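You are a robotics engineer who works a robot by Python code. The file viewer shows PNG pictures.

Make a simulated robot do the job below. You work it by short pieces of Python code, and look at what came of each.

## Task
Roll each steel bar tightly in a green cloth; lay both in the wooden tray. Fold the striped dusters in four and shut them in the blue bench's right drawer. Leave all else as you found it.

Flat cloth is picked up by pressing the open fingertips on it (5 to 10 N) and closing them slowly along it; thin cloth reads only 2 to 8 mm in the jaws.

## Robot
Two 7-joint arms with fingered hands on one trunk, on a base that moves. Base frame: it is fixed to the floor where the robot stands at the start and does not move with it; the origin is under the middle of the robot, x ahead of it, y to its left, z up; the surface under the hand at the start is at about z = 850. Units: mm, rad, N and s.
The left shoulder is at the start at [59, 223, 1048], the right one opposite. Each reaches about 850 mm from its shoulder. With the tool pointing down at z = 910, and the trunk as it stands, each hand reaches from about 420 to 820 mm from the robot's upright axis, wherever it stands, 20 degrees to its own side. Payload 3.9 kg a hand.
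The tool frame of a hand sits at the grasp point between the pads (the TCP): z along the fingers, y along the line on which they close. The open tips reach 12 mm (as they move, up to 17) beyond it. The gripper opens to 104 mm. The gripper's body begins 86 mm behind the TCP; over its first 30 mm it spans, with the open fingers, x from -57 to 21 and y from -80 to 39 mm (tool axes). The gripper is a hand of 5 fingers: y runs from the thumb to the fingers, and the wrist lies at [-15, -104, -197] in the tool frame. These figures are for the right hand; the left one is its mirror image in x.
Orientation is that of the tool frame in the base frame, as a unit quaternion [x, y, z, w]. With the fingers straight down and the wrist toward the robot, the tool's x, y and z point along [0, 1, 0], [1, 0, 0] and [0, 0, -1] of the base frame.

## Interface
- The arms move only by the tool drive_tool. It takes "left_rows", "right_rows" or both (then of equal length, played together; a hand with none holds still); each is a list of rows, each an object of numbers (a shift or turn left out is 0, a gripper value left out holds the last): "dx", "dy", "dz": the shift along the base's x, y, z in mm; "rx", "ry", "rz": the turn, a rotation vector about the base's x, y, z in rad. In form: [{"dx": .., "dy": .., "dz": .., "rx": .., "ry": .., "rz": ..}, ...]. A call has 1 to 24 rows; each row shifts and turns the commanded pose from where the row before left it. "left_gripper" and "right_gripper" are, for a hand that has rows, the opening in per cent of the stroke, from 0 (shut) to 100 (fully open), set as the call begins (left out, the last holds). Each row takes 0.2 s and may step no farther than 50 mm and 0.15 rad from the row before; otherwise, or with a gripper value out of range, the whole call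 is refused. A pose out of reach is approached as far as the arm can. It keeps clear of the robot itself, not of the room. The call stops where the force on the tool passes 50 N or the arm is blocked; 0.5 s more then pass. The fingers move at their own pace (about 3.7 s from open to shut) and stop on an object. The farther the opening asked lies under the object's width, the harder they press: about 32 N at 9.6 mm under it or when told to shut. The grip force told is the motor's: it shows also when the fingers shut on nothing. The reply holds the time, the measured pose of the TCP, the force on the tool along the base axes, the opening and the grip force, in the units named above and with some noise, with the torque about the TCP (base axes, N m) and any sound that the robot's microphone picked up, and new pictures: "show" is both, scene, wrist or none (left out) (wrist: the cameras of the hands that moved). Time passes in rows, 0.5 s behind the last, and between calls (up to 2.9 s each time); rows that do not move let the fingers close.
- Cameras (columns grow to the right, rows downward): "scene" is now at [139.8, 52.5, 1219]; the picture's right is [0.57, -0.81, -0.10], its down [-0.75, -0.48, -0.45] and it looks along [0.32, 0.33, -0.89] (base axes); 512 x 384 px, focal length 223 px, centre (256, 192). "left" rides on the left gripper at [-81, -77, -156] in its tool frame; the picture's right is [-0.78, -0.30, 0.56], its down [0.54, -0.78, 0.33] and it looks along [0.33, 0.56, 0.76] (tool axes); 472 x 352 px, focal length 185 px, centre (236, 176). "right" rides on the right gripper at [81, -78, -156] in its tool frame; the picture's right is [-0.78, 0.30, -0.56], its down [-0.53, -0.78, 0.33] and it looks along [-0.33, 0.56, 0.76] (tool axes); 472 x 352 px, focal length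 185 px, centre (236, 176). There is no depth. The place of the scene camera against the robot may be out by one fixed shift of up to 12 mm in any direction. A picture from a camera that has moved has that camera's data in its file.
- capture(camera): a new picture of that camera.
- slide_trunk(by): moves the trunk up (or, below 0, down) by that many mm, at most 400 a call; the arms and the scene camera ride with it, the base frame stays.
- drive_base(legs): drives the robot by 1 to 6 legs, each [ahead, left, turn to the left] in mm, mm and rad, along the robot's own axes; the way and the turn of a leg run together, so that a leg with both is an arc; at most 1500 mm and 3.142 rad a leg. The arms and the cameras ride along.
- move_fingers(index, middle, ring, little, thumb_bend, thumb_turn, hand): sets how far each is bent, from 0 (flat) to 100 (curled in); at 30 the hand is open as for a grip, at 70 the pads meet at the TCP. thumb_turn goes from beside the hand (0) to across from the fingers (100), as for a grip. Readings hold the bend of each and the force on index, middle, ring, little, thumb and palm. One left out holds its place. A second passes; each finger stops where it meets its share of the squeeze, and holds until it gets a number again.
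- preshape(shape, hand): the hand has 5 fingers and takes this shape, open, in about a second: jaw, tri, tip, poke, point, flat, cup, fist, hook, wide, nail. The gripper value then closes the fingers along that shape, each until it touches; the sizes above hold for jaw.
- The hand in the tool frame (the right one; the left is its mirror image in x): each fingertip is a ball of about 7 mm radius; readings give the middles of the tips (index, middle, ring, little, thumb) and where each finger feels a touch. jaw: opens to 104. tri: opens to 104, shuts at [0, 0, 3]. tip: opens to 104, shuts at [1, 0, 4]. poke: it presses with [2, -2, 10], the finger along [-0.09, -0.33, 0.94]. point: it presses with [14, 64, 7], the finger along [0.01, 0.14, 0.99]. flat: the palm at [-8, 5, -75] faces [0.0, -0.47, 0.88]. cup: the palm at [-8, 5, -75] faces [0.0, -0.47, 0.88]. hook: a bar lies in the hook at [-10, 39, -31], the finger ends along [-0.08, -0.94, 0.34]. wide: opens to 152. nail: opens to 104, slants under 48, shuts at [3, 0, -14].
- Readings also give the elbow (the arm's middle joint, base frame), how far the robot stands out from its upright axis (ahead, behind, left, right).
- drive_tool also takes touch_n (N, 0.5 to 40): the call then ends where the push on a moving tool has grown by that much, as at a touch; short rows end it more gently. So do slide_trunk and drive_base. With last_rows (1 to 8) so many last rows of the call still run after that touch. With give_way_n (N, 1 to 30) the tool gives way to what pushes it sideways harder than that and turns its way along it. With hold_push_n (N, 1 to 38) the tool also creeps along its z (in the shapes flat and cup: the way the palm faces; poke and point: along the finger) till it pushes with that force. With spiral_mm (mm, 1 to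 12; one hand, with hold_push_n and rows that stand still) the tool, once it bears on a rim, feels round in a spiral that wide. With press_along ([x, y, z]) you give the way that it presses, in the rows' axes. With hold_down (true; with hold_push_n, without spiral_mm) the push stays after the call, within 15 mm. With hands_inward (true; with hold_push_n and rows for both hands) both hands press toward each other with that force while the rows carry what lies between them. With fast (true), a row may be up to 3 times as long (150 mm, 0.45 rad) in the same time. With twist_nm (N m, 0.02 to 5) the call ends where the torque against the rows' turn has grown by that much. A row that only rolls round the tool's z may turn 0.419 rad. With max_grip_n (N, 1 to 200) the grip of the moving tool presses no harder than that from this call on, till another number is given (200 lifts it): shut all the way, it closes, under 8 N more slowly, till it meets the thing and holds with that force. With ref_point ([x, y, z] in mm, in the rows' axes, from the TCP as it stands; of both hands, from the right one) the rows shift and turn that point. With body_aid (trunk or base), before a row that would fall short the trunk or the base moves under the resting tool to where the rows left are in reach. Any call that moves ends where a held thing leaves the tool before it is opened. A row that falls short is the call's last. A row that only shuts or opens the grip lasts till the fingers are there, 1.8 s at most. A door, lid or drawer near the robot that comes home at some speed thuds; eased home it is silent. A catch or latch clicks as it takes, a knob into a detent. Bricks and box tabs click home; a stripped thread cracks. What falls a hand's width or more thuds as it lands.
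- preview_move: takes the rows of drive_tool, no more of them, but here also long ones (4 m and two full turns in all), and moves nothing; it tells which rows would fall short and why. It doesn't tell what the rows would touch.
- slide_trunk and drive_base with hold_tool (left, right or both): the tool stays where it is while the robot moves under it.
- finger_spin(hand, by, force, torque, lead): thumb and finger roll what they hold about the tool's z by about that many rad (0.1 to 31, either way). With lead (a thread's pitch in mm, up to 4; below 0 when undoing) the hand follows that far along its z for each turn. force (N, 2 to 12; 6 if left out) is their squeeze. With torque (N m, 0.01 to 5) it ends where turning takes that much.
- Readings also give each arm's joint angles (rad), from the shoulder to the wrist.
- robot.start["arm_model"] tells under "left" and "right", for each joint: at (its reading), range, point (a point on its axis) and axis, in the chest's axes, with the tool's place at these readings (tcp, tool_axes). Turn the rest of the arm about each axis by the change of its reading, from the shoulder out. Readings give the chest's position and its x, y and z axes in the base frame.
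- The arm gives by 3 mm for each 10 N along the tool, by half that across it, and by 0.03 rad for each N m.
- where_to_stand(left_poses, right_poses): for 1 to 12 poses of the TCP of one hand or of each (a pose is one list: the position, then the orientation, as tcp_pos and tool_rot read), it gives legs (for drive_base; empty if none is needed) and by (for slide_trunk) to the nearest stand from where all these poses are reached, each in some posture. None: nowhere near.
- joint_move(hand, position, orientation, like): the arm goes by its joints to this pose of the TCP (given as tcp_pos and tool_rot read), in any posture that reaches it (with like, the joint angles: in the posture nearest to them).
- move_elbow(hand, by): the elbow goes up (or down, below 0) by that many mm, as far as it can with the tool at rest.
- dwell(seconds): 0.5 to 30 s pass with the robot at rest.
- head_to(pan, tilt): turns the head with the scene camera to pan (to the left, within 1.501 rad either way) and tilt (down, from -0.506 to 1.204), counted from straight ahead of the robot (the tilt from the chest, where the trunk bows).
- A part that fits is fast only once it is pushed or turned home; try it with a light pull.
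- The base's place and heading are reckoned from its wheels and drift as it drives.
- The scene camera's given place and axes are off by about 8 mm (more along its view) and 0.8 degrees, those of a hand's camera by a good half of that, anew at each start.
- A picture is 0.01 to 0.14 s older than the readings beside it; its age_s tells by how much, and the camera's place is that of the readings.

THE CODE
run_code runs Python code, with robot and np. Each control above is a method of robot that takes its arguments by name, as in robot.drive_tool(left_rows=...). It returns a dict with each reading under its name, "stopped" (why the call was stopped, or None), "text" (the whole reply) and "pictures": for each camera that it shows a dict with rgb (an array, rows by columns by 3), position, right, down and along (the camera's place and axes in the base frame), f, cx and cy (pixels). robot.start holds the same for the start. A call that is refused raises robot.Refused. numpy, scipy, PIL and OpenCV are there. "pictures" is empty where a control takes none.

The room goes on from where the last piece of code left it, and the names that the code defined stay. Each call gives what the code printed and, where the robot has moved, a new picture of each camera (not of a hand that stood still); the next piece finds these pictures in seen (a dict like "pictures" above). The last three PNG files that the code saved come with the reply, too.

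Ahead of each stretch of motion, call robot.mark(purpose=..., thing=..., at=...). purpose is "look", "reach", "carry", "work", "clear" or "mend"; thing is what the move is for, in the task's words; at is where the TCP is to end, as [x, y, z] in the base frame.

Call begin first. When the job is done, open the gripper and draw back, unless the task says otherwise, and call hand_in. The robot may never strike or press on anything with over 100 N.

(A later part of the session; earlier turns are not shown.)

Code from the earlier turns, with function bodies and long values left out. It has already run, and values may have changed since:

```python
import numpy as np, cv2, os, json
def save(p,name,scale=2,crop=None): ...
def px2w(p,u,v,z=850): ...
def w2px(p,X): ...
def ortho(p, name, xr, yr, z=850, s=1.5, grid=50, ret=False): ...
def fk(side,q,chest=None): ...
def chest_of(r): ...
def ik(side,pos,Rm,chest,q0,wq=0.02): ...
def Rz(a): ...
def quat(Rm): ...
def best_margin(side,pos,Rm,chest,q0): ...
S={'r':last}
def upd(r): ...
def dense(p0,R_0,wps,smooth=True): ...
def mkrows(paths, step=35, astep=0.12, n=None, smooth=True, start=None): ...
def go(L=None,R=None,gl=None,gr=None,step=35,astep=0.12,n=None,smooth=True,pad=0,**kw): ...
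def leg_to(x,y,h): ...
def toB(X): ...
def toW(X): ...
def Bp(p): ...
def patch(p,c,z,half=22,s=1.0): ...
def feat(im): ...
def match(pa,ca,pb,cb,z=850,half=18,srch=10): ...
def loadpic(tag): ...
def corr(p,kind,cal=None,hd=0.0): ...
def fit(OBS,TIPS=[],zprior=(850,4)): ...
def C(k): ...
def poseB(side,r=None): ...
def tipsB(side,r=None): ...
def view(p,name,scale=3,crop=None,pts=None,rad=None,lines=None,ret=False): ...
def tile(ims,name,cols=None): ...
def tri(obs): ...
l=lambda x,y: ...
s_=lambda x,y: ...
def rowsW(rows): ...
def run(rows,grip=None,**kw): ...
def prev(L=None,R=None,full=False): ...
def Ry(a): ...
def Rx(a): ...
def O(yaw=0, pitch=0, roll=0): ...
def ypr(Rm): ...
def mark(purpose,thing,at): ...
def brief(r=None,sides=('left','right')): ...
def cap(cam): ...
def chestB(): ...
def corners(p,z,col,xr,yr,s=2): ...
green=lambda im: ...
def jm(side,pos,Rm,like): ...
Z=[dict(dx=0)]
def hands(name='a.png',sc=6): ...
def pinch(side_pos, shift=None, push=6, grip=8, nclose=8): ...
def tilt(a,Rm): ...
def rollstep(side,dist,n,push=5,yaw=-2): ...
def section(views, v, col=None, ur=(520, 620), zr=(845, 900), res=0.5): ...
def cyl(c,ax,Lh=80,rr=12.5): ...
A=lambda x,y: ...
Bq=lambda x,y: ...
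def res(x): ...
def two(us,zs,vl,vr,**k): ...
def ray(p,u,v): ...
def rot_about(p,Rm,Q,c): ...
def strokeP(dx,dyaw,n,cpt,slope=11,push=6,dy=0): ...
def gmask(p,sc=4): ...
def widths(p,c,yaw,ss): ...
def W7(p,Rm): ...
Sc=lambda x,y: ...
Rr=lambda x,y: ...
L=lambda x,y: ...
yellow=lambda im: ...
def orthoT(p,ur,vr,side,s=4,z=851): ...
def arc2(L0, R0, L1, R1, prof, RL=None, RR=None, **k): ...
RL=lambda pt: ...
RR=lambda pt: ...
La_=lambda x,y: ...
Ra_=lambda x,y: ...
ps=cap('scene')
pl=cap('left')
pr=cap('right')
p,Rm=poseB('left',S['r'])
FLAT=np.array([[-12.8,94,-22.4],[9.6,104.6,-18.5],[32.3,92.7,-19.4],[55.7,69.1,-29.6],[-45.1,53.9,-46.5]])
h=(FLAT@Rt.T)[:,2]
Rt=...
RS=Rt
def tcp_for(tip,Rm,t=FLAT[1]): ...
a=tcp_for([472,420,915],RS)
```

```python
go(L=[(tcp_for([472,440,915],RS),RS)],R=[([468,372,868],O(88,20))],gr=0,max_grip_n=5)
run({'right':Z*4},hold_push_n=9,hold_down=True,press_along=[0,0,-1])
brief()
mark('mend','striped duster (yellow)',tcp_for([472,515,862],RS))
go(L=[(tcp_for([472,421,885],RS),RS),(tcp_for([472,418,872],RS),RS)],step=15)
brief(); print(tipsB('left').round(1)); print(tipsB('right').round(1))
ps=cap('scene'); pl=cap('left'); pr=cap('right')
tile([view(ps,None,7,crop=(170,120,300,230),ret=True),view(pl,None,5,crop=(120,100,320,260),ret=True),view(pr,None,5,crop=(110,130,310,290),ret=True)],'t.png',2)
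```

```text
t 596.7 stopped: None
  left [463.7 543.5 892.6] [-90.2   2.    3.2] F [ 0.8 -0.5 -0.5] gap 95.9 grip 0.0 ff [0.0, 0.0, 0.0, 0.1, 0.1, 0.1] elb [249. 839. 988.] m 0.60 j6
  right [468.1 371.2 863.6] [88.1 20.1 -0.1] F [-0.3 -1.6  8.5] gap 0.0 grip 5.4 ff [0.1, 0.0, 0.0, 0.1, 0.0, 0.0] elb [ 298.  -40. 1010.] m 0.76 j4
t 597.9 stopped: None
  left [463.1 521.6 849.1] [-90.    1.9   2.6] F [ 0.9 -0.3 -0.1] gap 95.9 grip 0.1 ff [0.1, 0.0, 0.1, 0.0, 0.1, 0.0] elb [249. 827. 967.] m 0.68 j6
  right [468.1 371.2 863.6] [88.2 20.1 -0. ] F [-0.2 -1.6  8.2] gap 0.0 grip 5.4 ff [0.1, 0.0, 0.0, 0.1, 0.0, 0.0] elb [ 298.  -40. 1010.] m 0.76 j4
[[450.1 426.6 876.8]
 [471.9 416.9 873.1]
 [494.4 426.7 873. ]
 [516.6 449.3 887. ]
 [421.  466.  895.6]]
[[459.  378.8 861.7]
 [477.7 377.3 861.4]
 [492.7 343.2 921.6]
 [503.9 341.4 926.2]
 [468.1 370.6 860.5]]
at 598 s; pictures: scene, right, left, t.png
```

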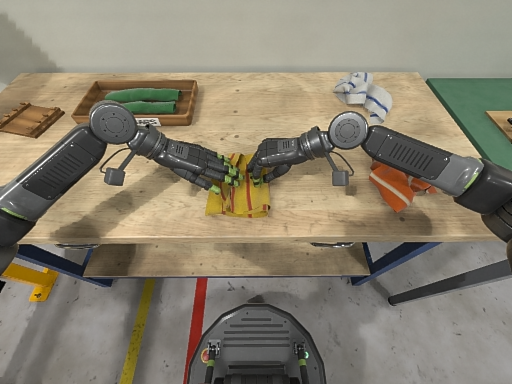

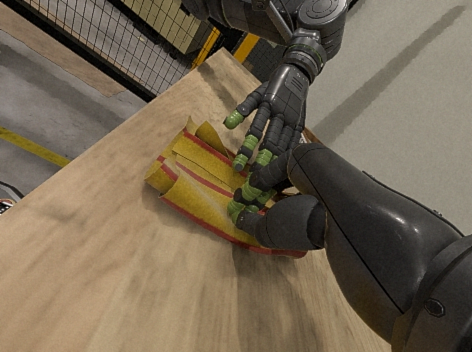

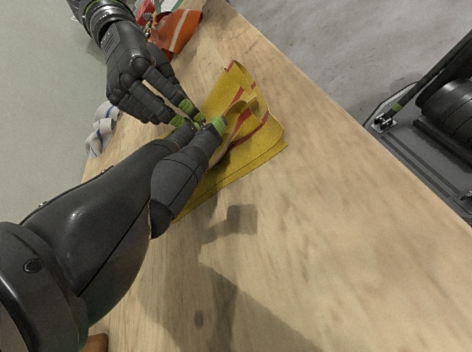

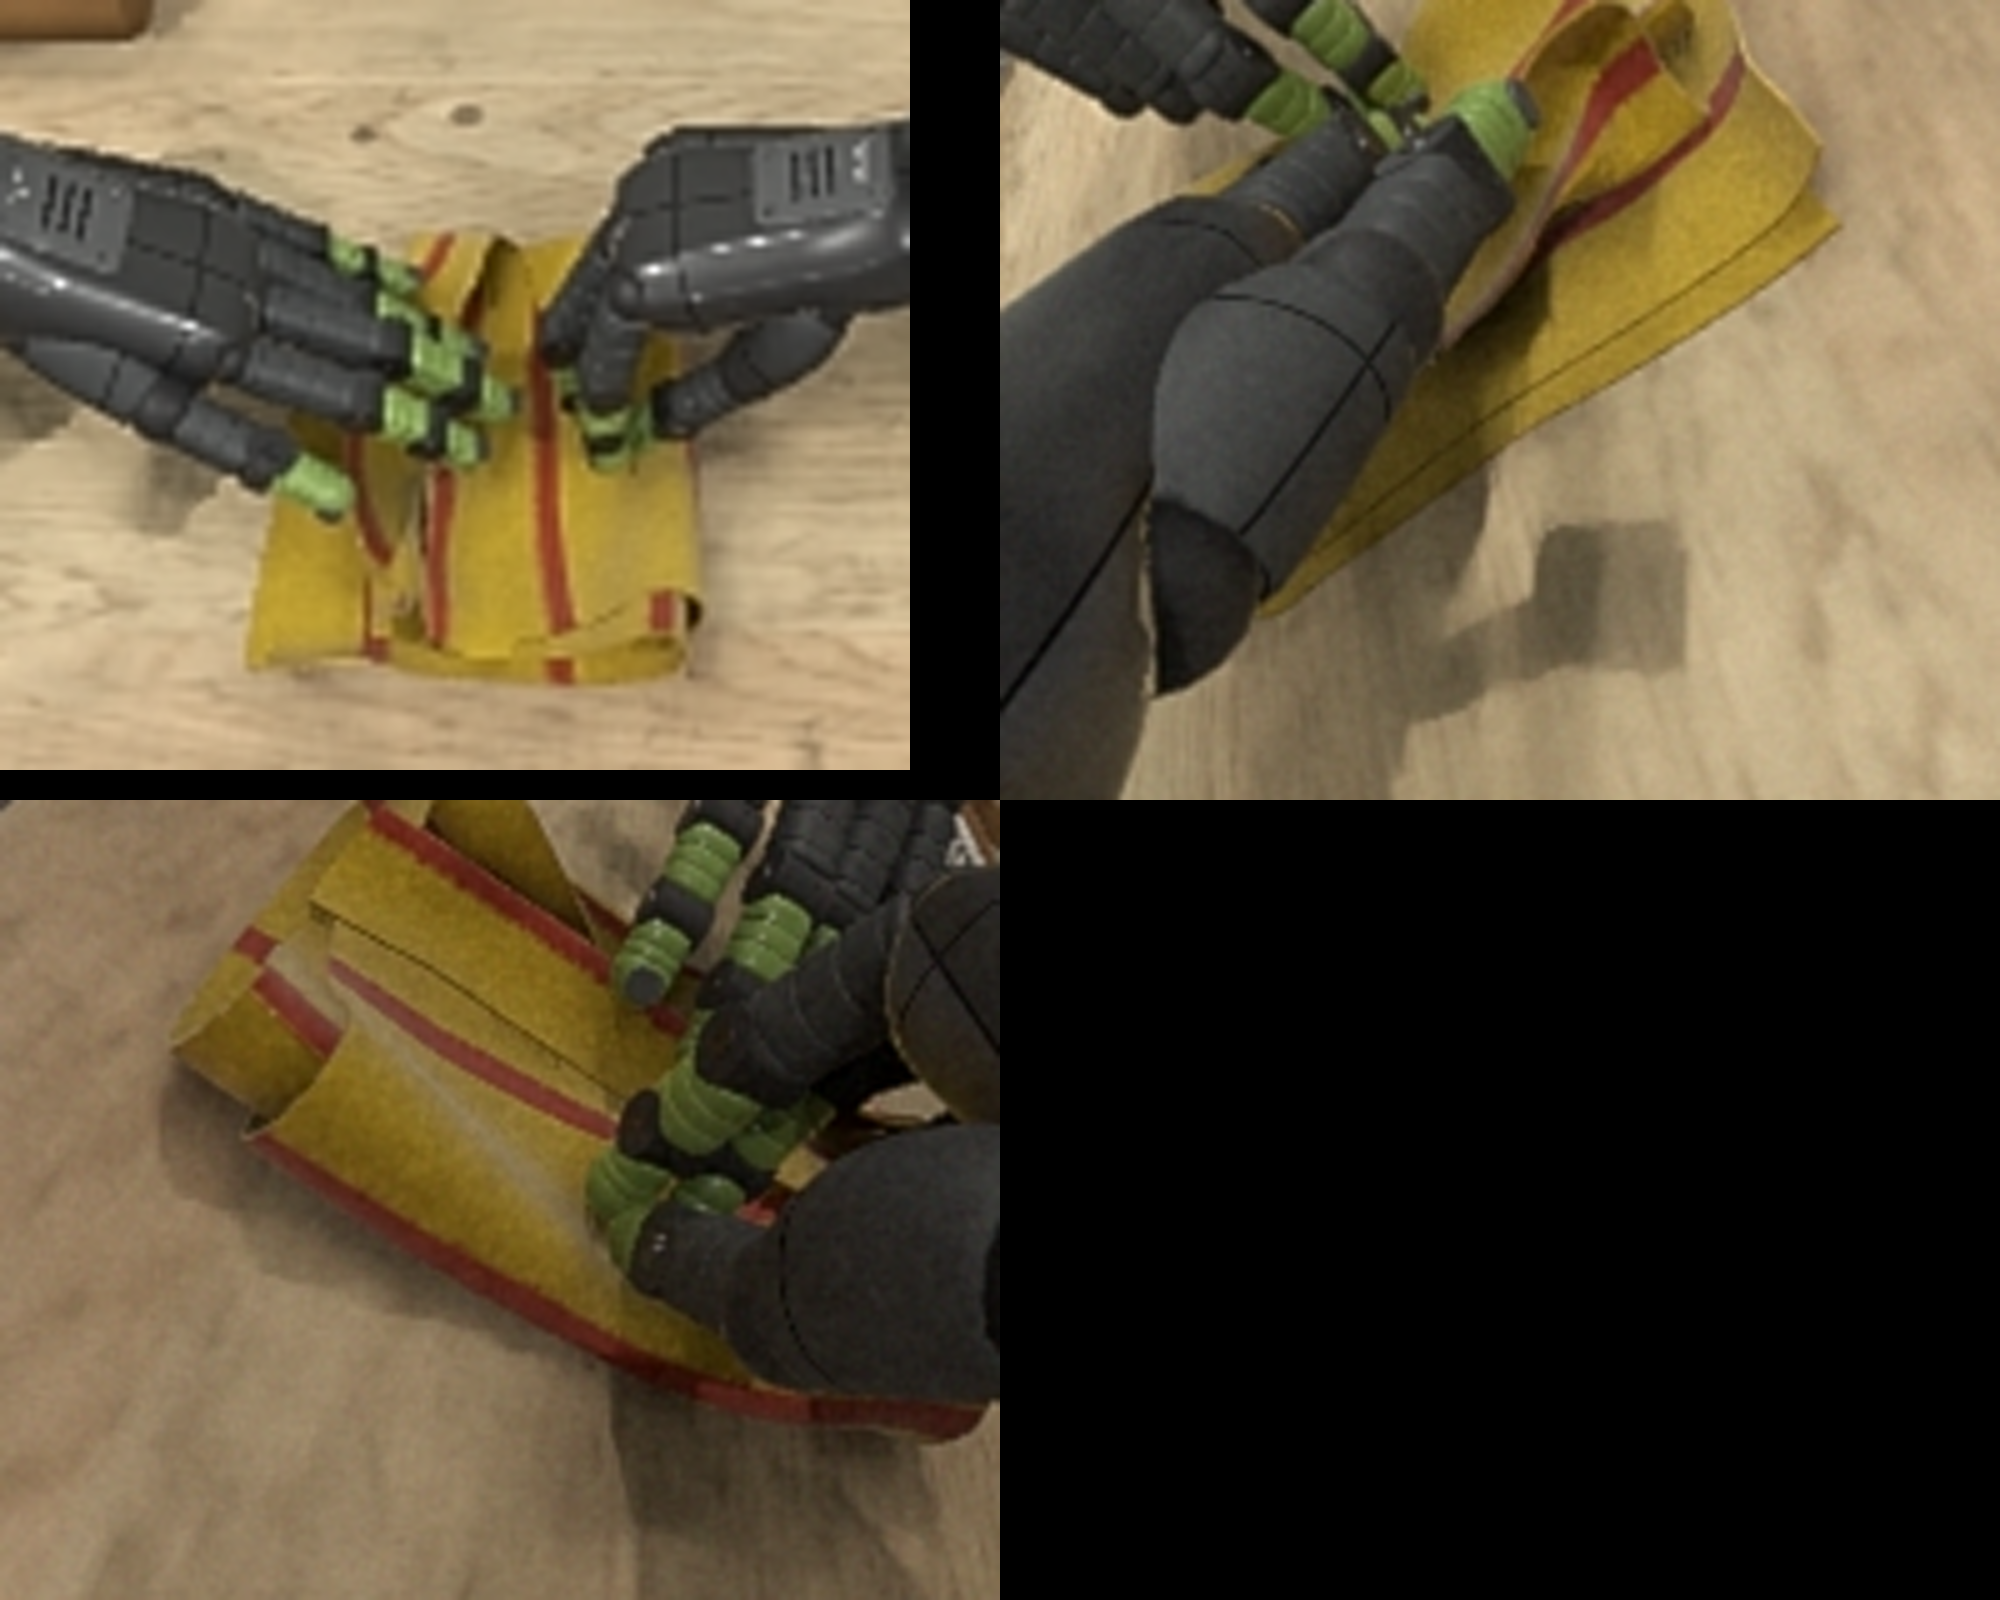

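```python
run({'left':[dict(dz=-4.0)]*2+Z},hold_push_n=2.5,press_along=[0,0,-1])
print(tipsB('left')[:3].round(1)); brief(sides=['left'])
run({'left':[dict(dy=8.0)]*6},hold_push_n=2.5,press_along=[0,0,-1])
brief(); print(tipsB('left')[:3].round(1))
ps=cap('scene'); pl=cap('left'); pr=cap('right')
tile([view(ps,None,7,crop=(170,120,300,230),ret=True),view(pl,None,5,crop=(120,70,320,230),ret=True),view(pr,None,5,crop=(110,90,310,250),ret=True)],'t.png',2)
```

```text
[[449.5 426.7 866. ]
 [471.3 417.  862.4]
 [494.4 426.2 863.9]]
t 598.9 stopped: None
  left [462.8 521.7 838.1] [-90.1   2.    2.8] F [ 1.  -0.6  0.3] gap 95.9 grip 0.1 ff [0.0, 0.1, 0.0, 0.0, 0.1, 0.0] elb [246. 827. 963.] m 0.69 j6
t 600.9 stopped: None
  left [463.7 569.3 834.5] [-90.    2.4   2.9] F [ 1.4 -1.7  1. ] gap 0.0 grip 0.1 ff [0.0, 0.1, 0.1, 0.0, 0.0, 0.0] elb [222. 849. 971.] m 0.68 j6
  right [468.1 371.2 863.2] [88.2 20.1 -0. ] F [ 0.1 -0.8  8.2] gap 0.0 grip 4.9 ff [0.0, 0.0, 0.0, 0.0, 0.1, 0.1] elb [ 298.  -40. 1009.] m 0.76 j4
[[450.1 475.1 861.7]
 [473.  462.8 859.7]
 [496.6 473.3 863.4]]
at 601 s; pictures: scene, left, t.png
```

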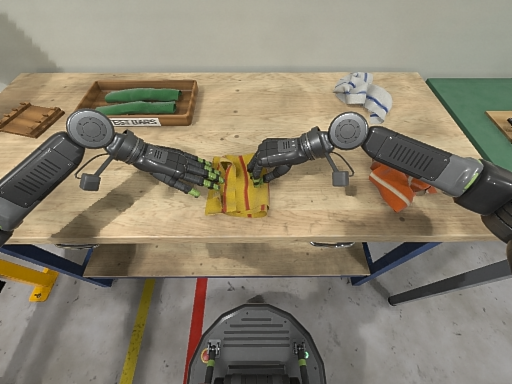

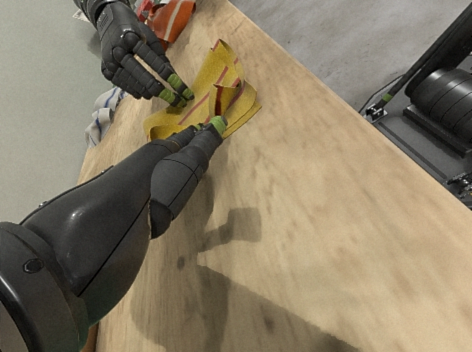

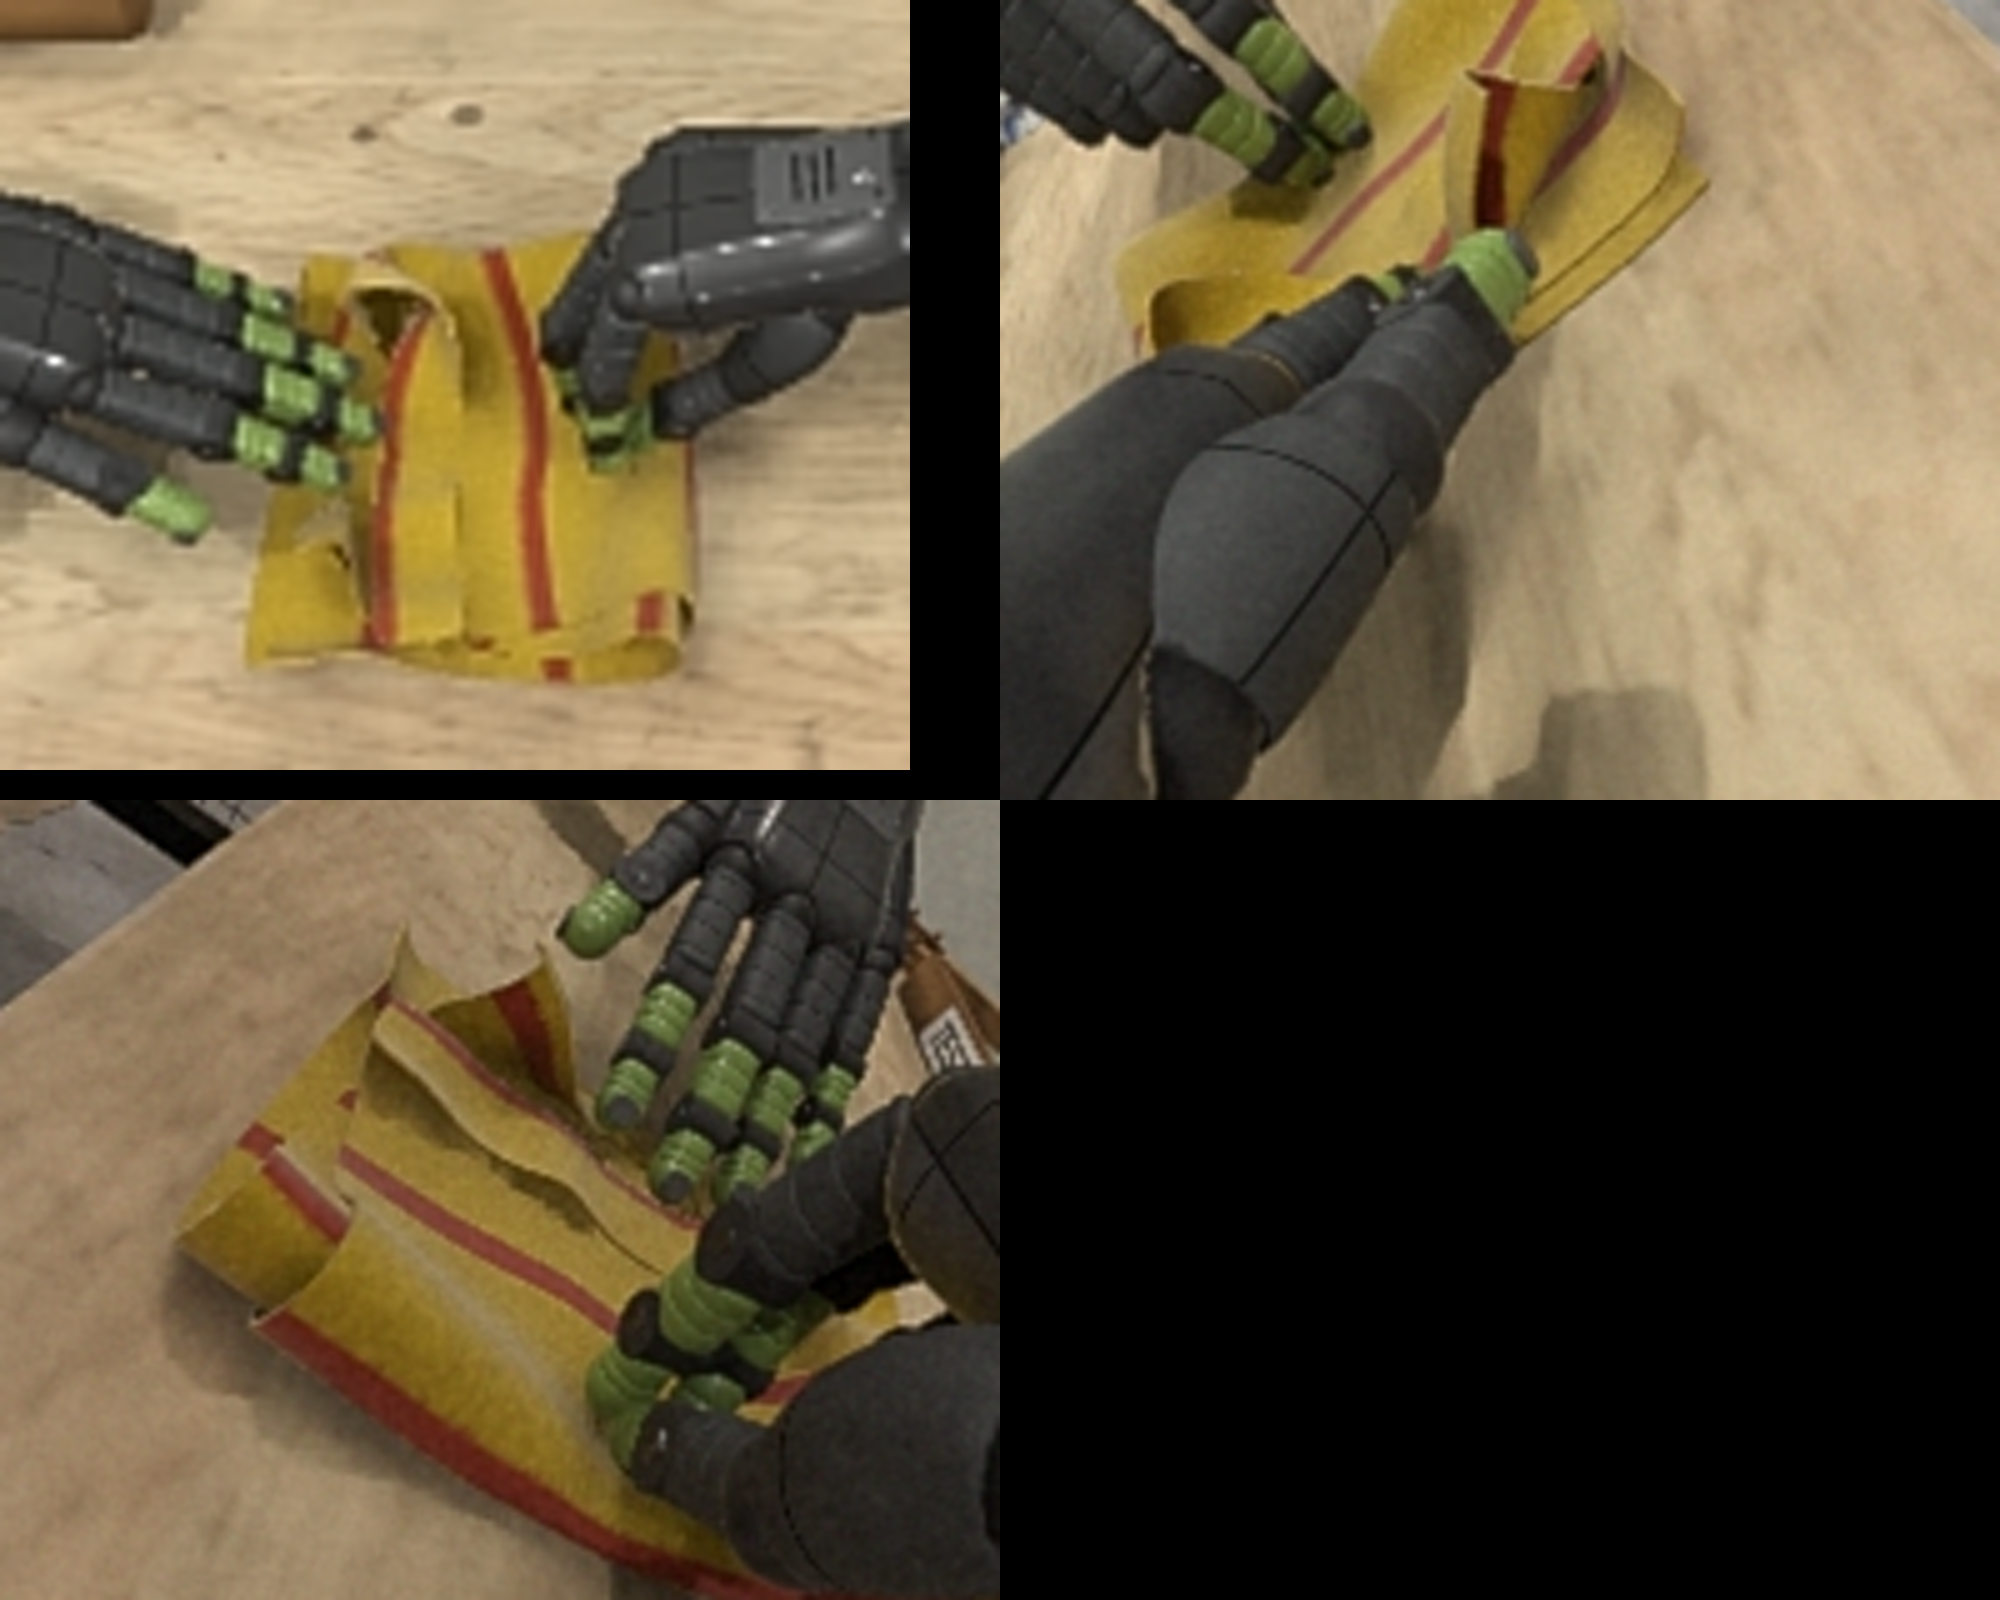

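```python
run({'left':[dict(dy=8.0)]*6},hold_push_n=2.2,press_along=[0,0,-1])
brief(); print(tipsB('left')[:3].round(1))
ps=cap('scene'); pl=cap('left'); pr=cap('right')
tile([view(ps,None,7,crop=(170,120,300,230),ret=True),view(pl,None,5,crop=(120,50,320,210),ret=True),view(pr,None,5,crop=(110,90,310,250),ret=True)],'t.png',2)
```

```text
t 603.1 stopped: None
  left [463.2 618.4 833.7] [-90.    2.4   2.7] F [ 1.  -0.6  0.7] gap 0.0 grip 0.1 ff [0.0, 0.7, 0.1, 0.0, 0.0, 0.0] elb [202. 868. 982.] m 0.65 j6
  right [468.  371.4 863.2] [88.1 20.4 -0.1] F [-0.1 -1.7  8.5] gap 0.0 grip 5.2 ff [0.0, 0.0, 0.0, 0.1, 0.0, 0.0] elb [ 297.  -40. 1008.] m 0.76 j4
[[449.7 524.1 860.9]
 [473.7 513.9 857.1]
 [495.1 521.5 863.3]]
at 603 s; pictures: scene, left, t.png
```

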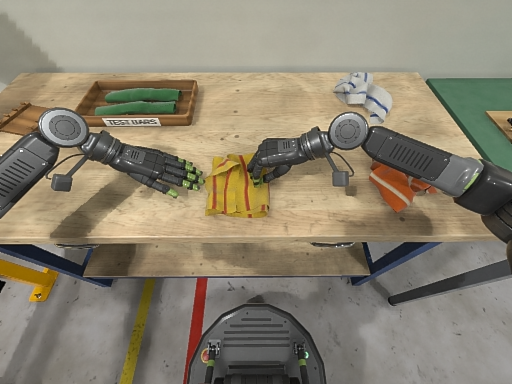

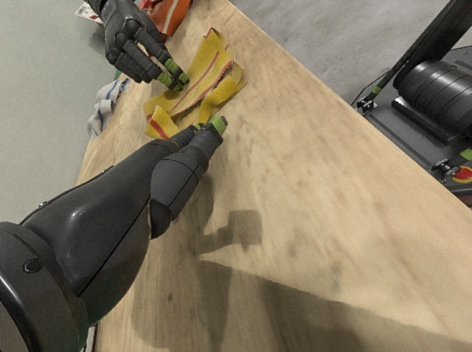

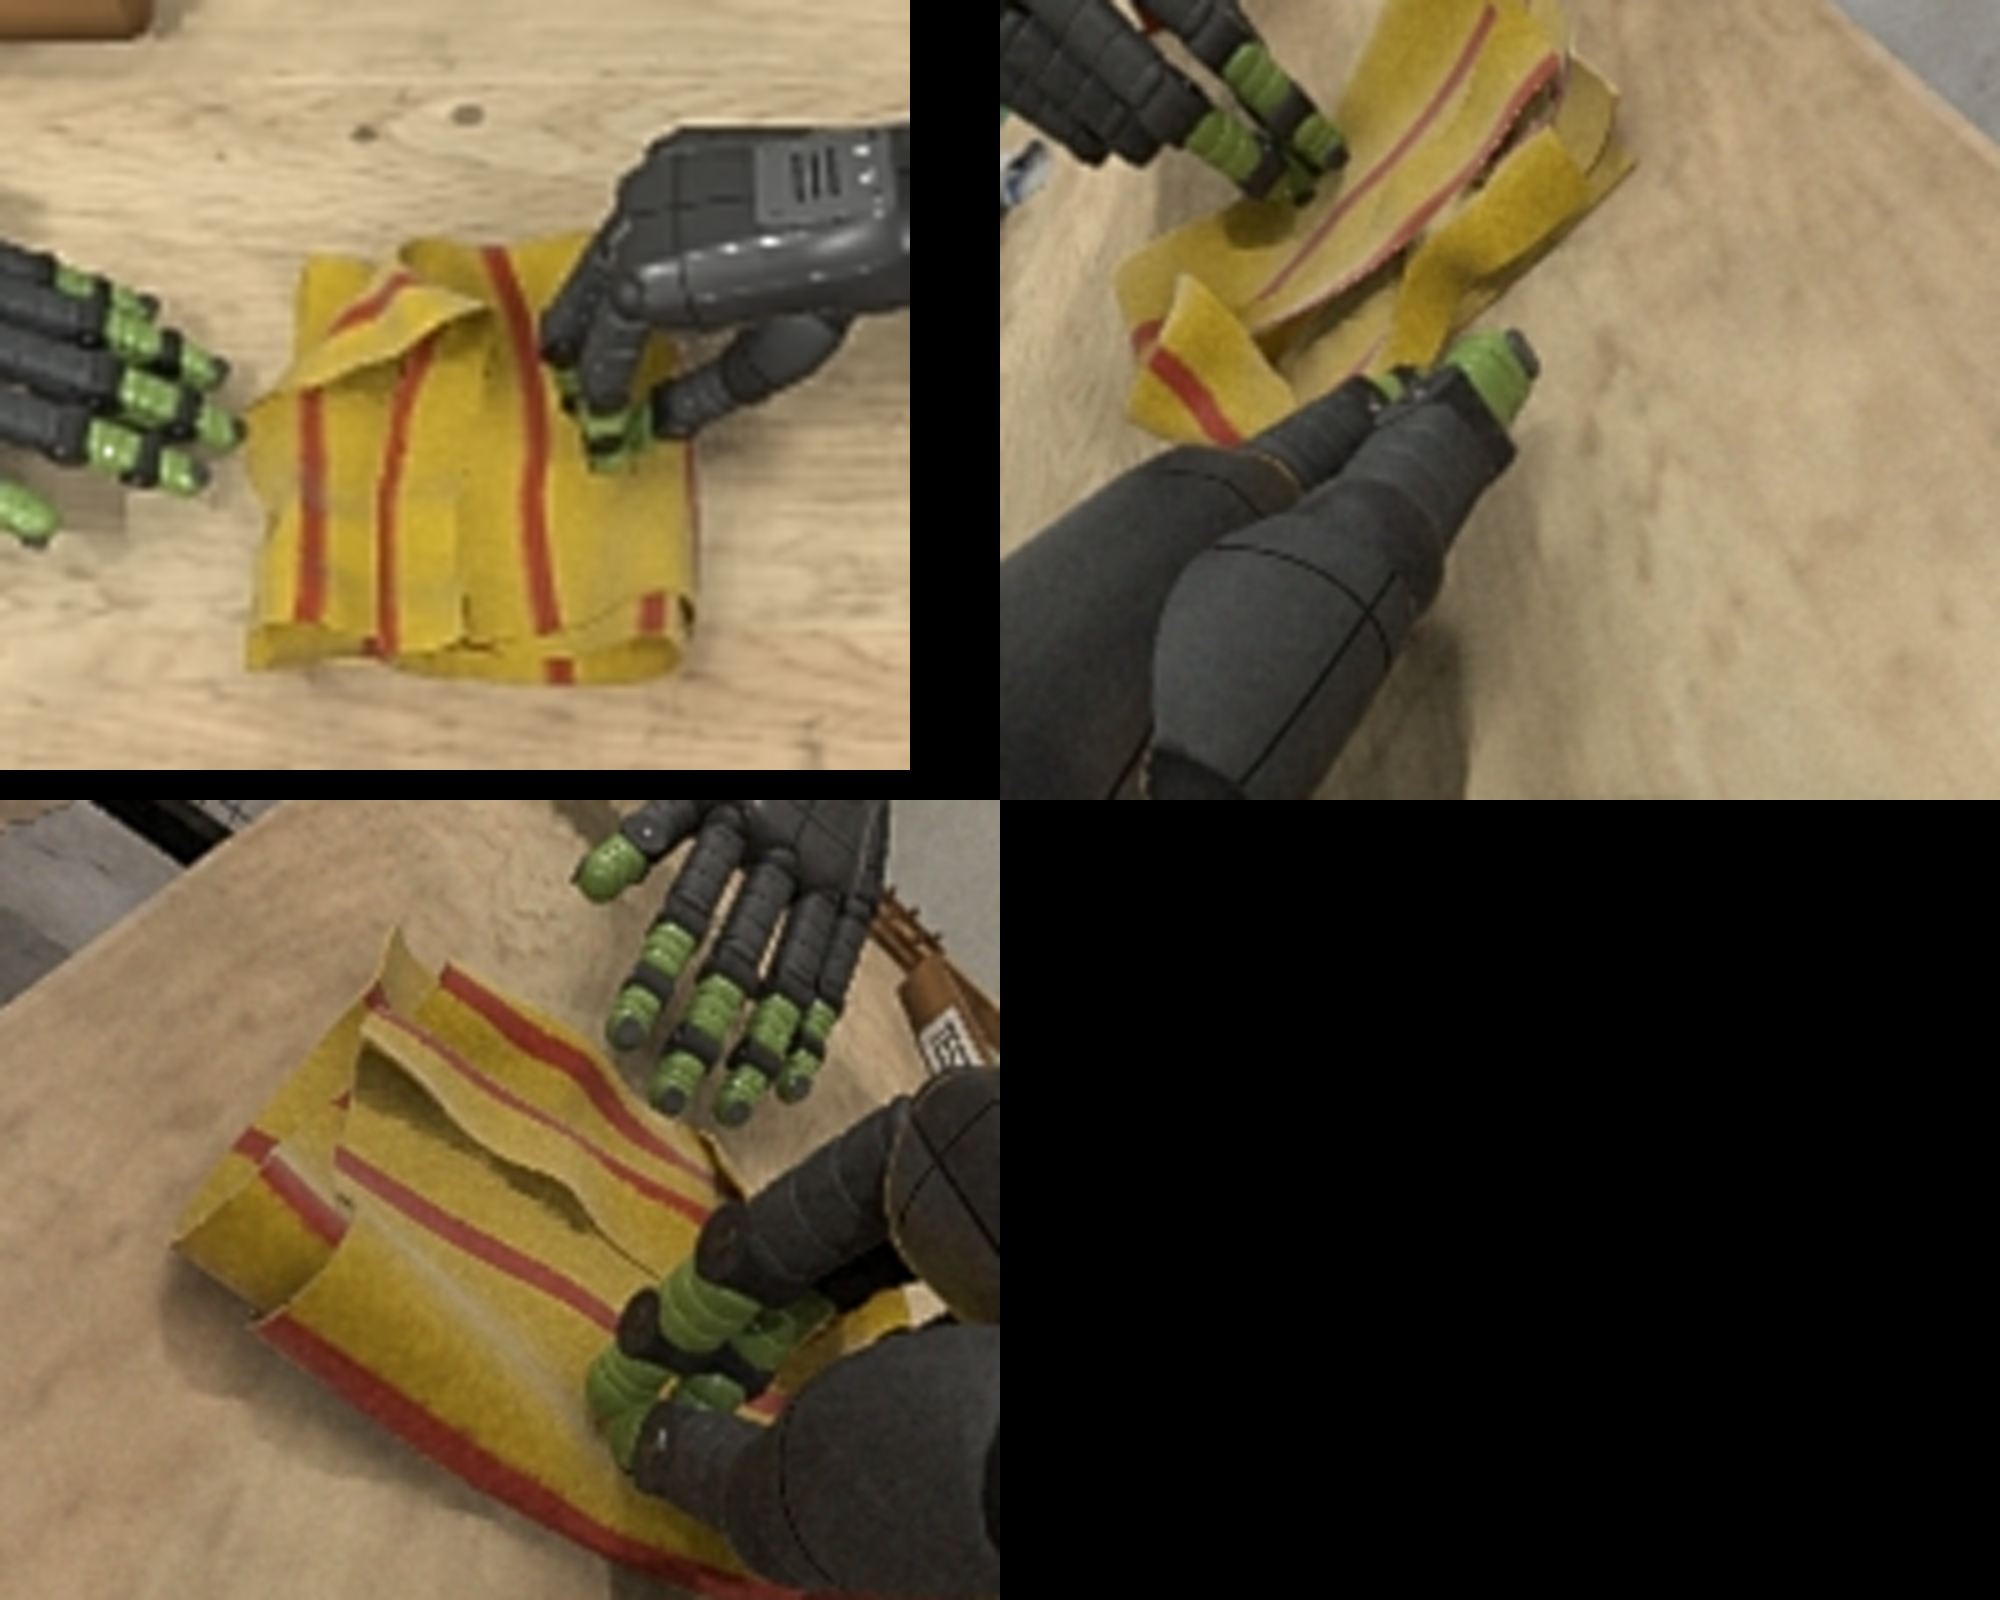

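```python
print(tri([(ps,(240.7,164.0)),(pl,(156.6,104.4))]))
print(tri([(ps,(170+465/7,120+637/7)),(pr,(110+362/5,90+238/5))]))
ortho(ps,'o.png',(340,620),(310,540),z=862,s=4,grid=20)
view(pl,'l.png',10,crop=(130,20,260,160))
```

```text
(array([507.40283351, 417.90309929, 885.06087254]), [array([-0. , -0.3]), array([ 0.5, -0.1])])
(array([382.79739314, 424.19598054, 869.44545072]), [array([0. , 0.1]), array([0.1, 0. ])])
at 603 s; pictures: o.png, l.png
```

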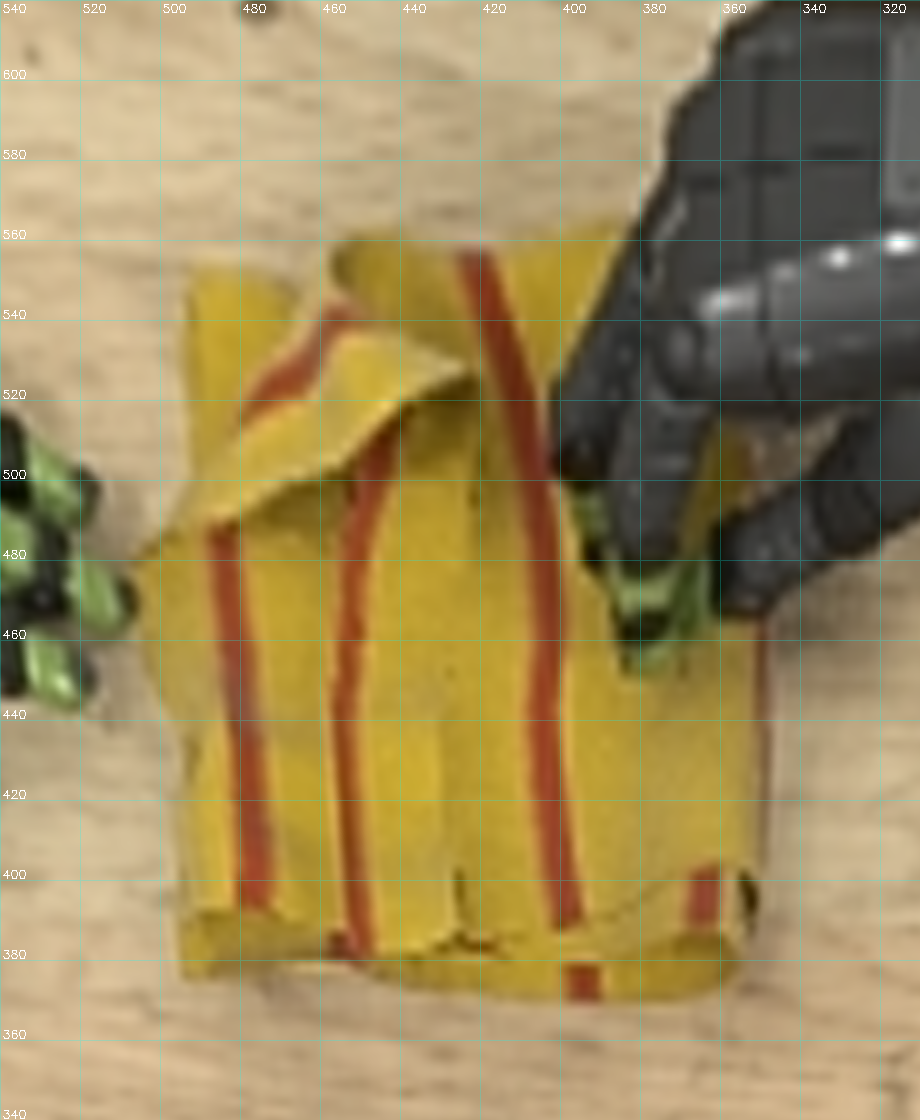

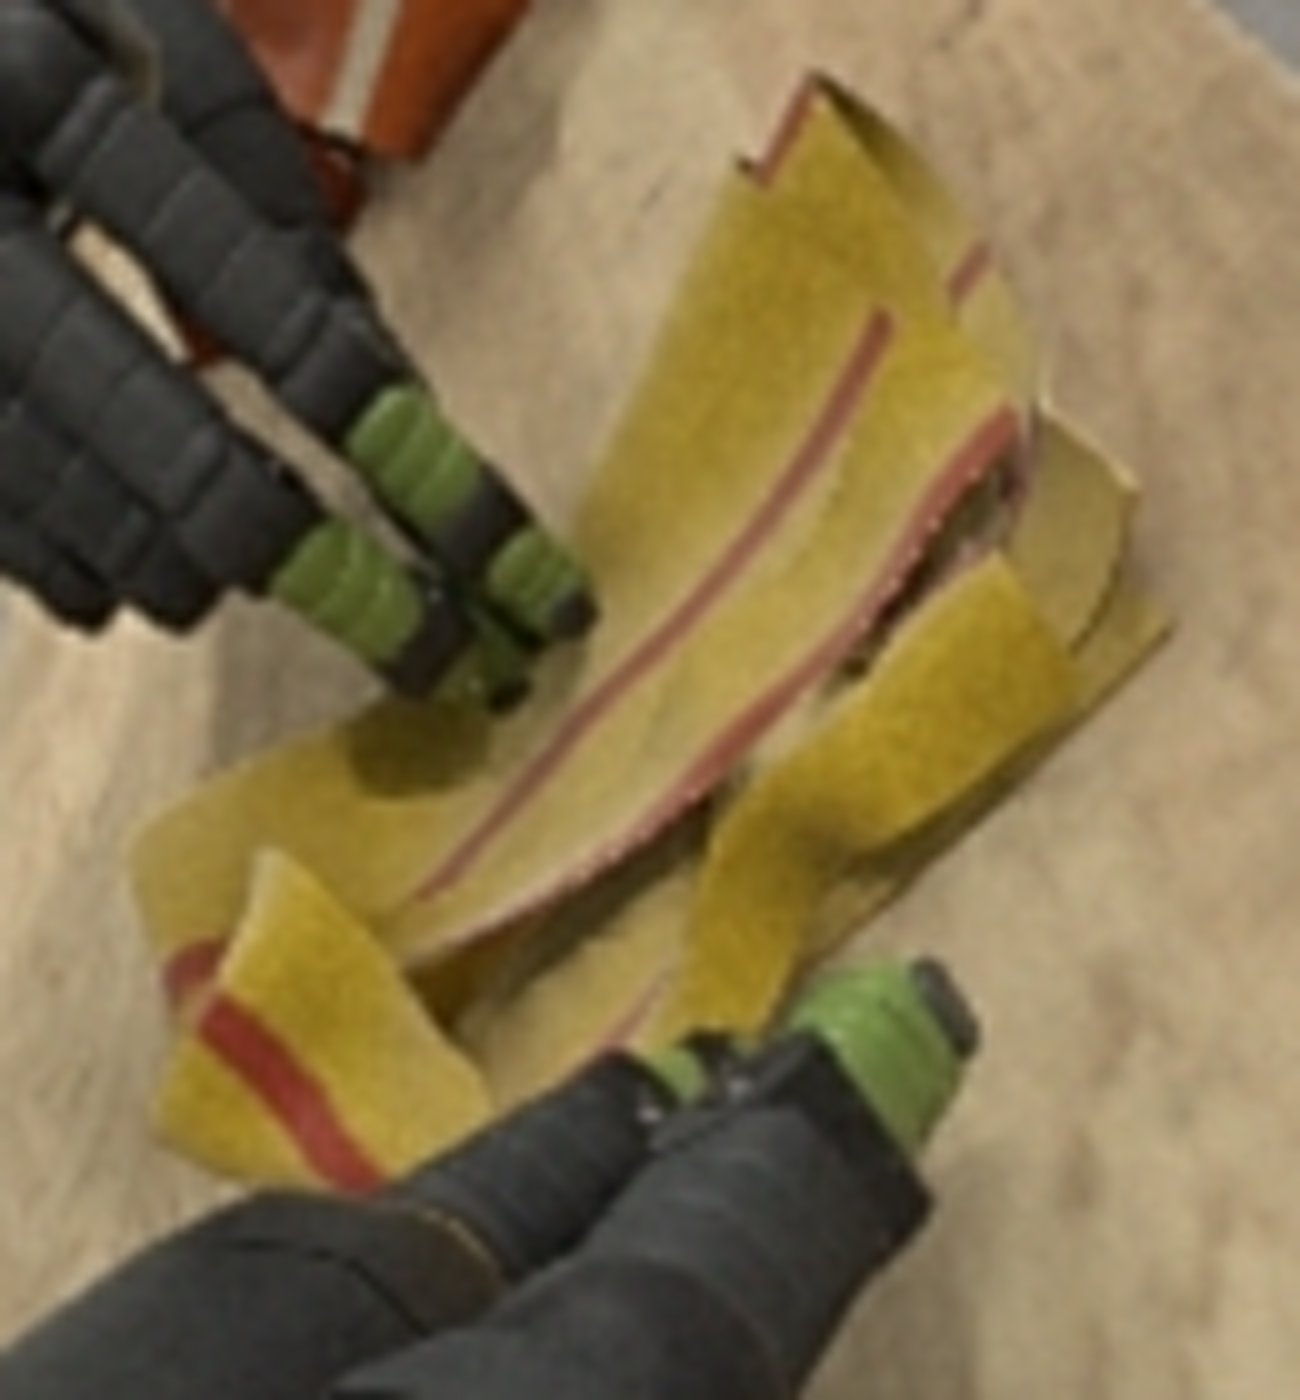

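```python
mark('mend','striped duster (yellow)',tcp_for([562,522,860],RS))
path=[(tcp_for(t,RS),RS) for t in ([485,505,895],[502,460,915],[508,432,902],[508,422,878],[508,421,868])]
prev(L=path)
go(L=path,step=25)
run({'left':Z*4},hold_push_n=3.5,press_along=[0,0,-1])
brief(); print(tipsB('left')[:3].round(1))
ps=cap('scene'); pl=cap('left'); pr=cap('right')
tile([view(ps,None,7,crop=(170,120,300,230),ret=True),view(pl,None,5,crop=(120,50,320,210),ret=True),view(pr,None,5,crop=(130,120,330,280),ret=True)],'t.png',2)
```

```text
PREV: every row is in reach
t 607.1 stopped: None
  left [499.7 525.2 839.1] [-90.1   1.8   3.1] F [ 0.9 -0.8  0.6] gap 0.0 grip 0.0 ff [0.1, 0.1, 0.0, 0.0, 0.0, 0.0] elb [264. 809. 962.] m 0.64 j6
  right [468.1 371.2 863.1] [88.2 20.3 -0.2] F [ 0.2 -1.2  8.2] gap 0.0 grip 5.2 ff [0.0, 0.0, 0.0, 0.1, 0.1, 0.0] elb [ 297.  -40. 1008.] m 0.76 j4
[[485.9 430.7 865.3]
 [508.4 419.3 863.6]
 [531.2 428.1 868. ]]
at 607 s; pictures: scene, left, t.png
```

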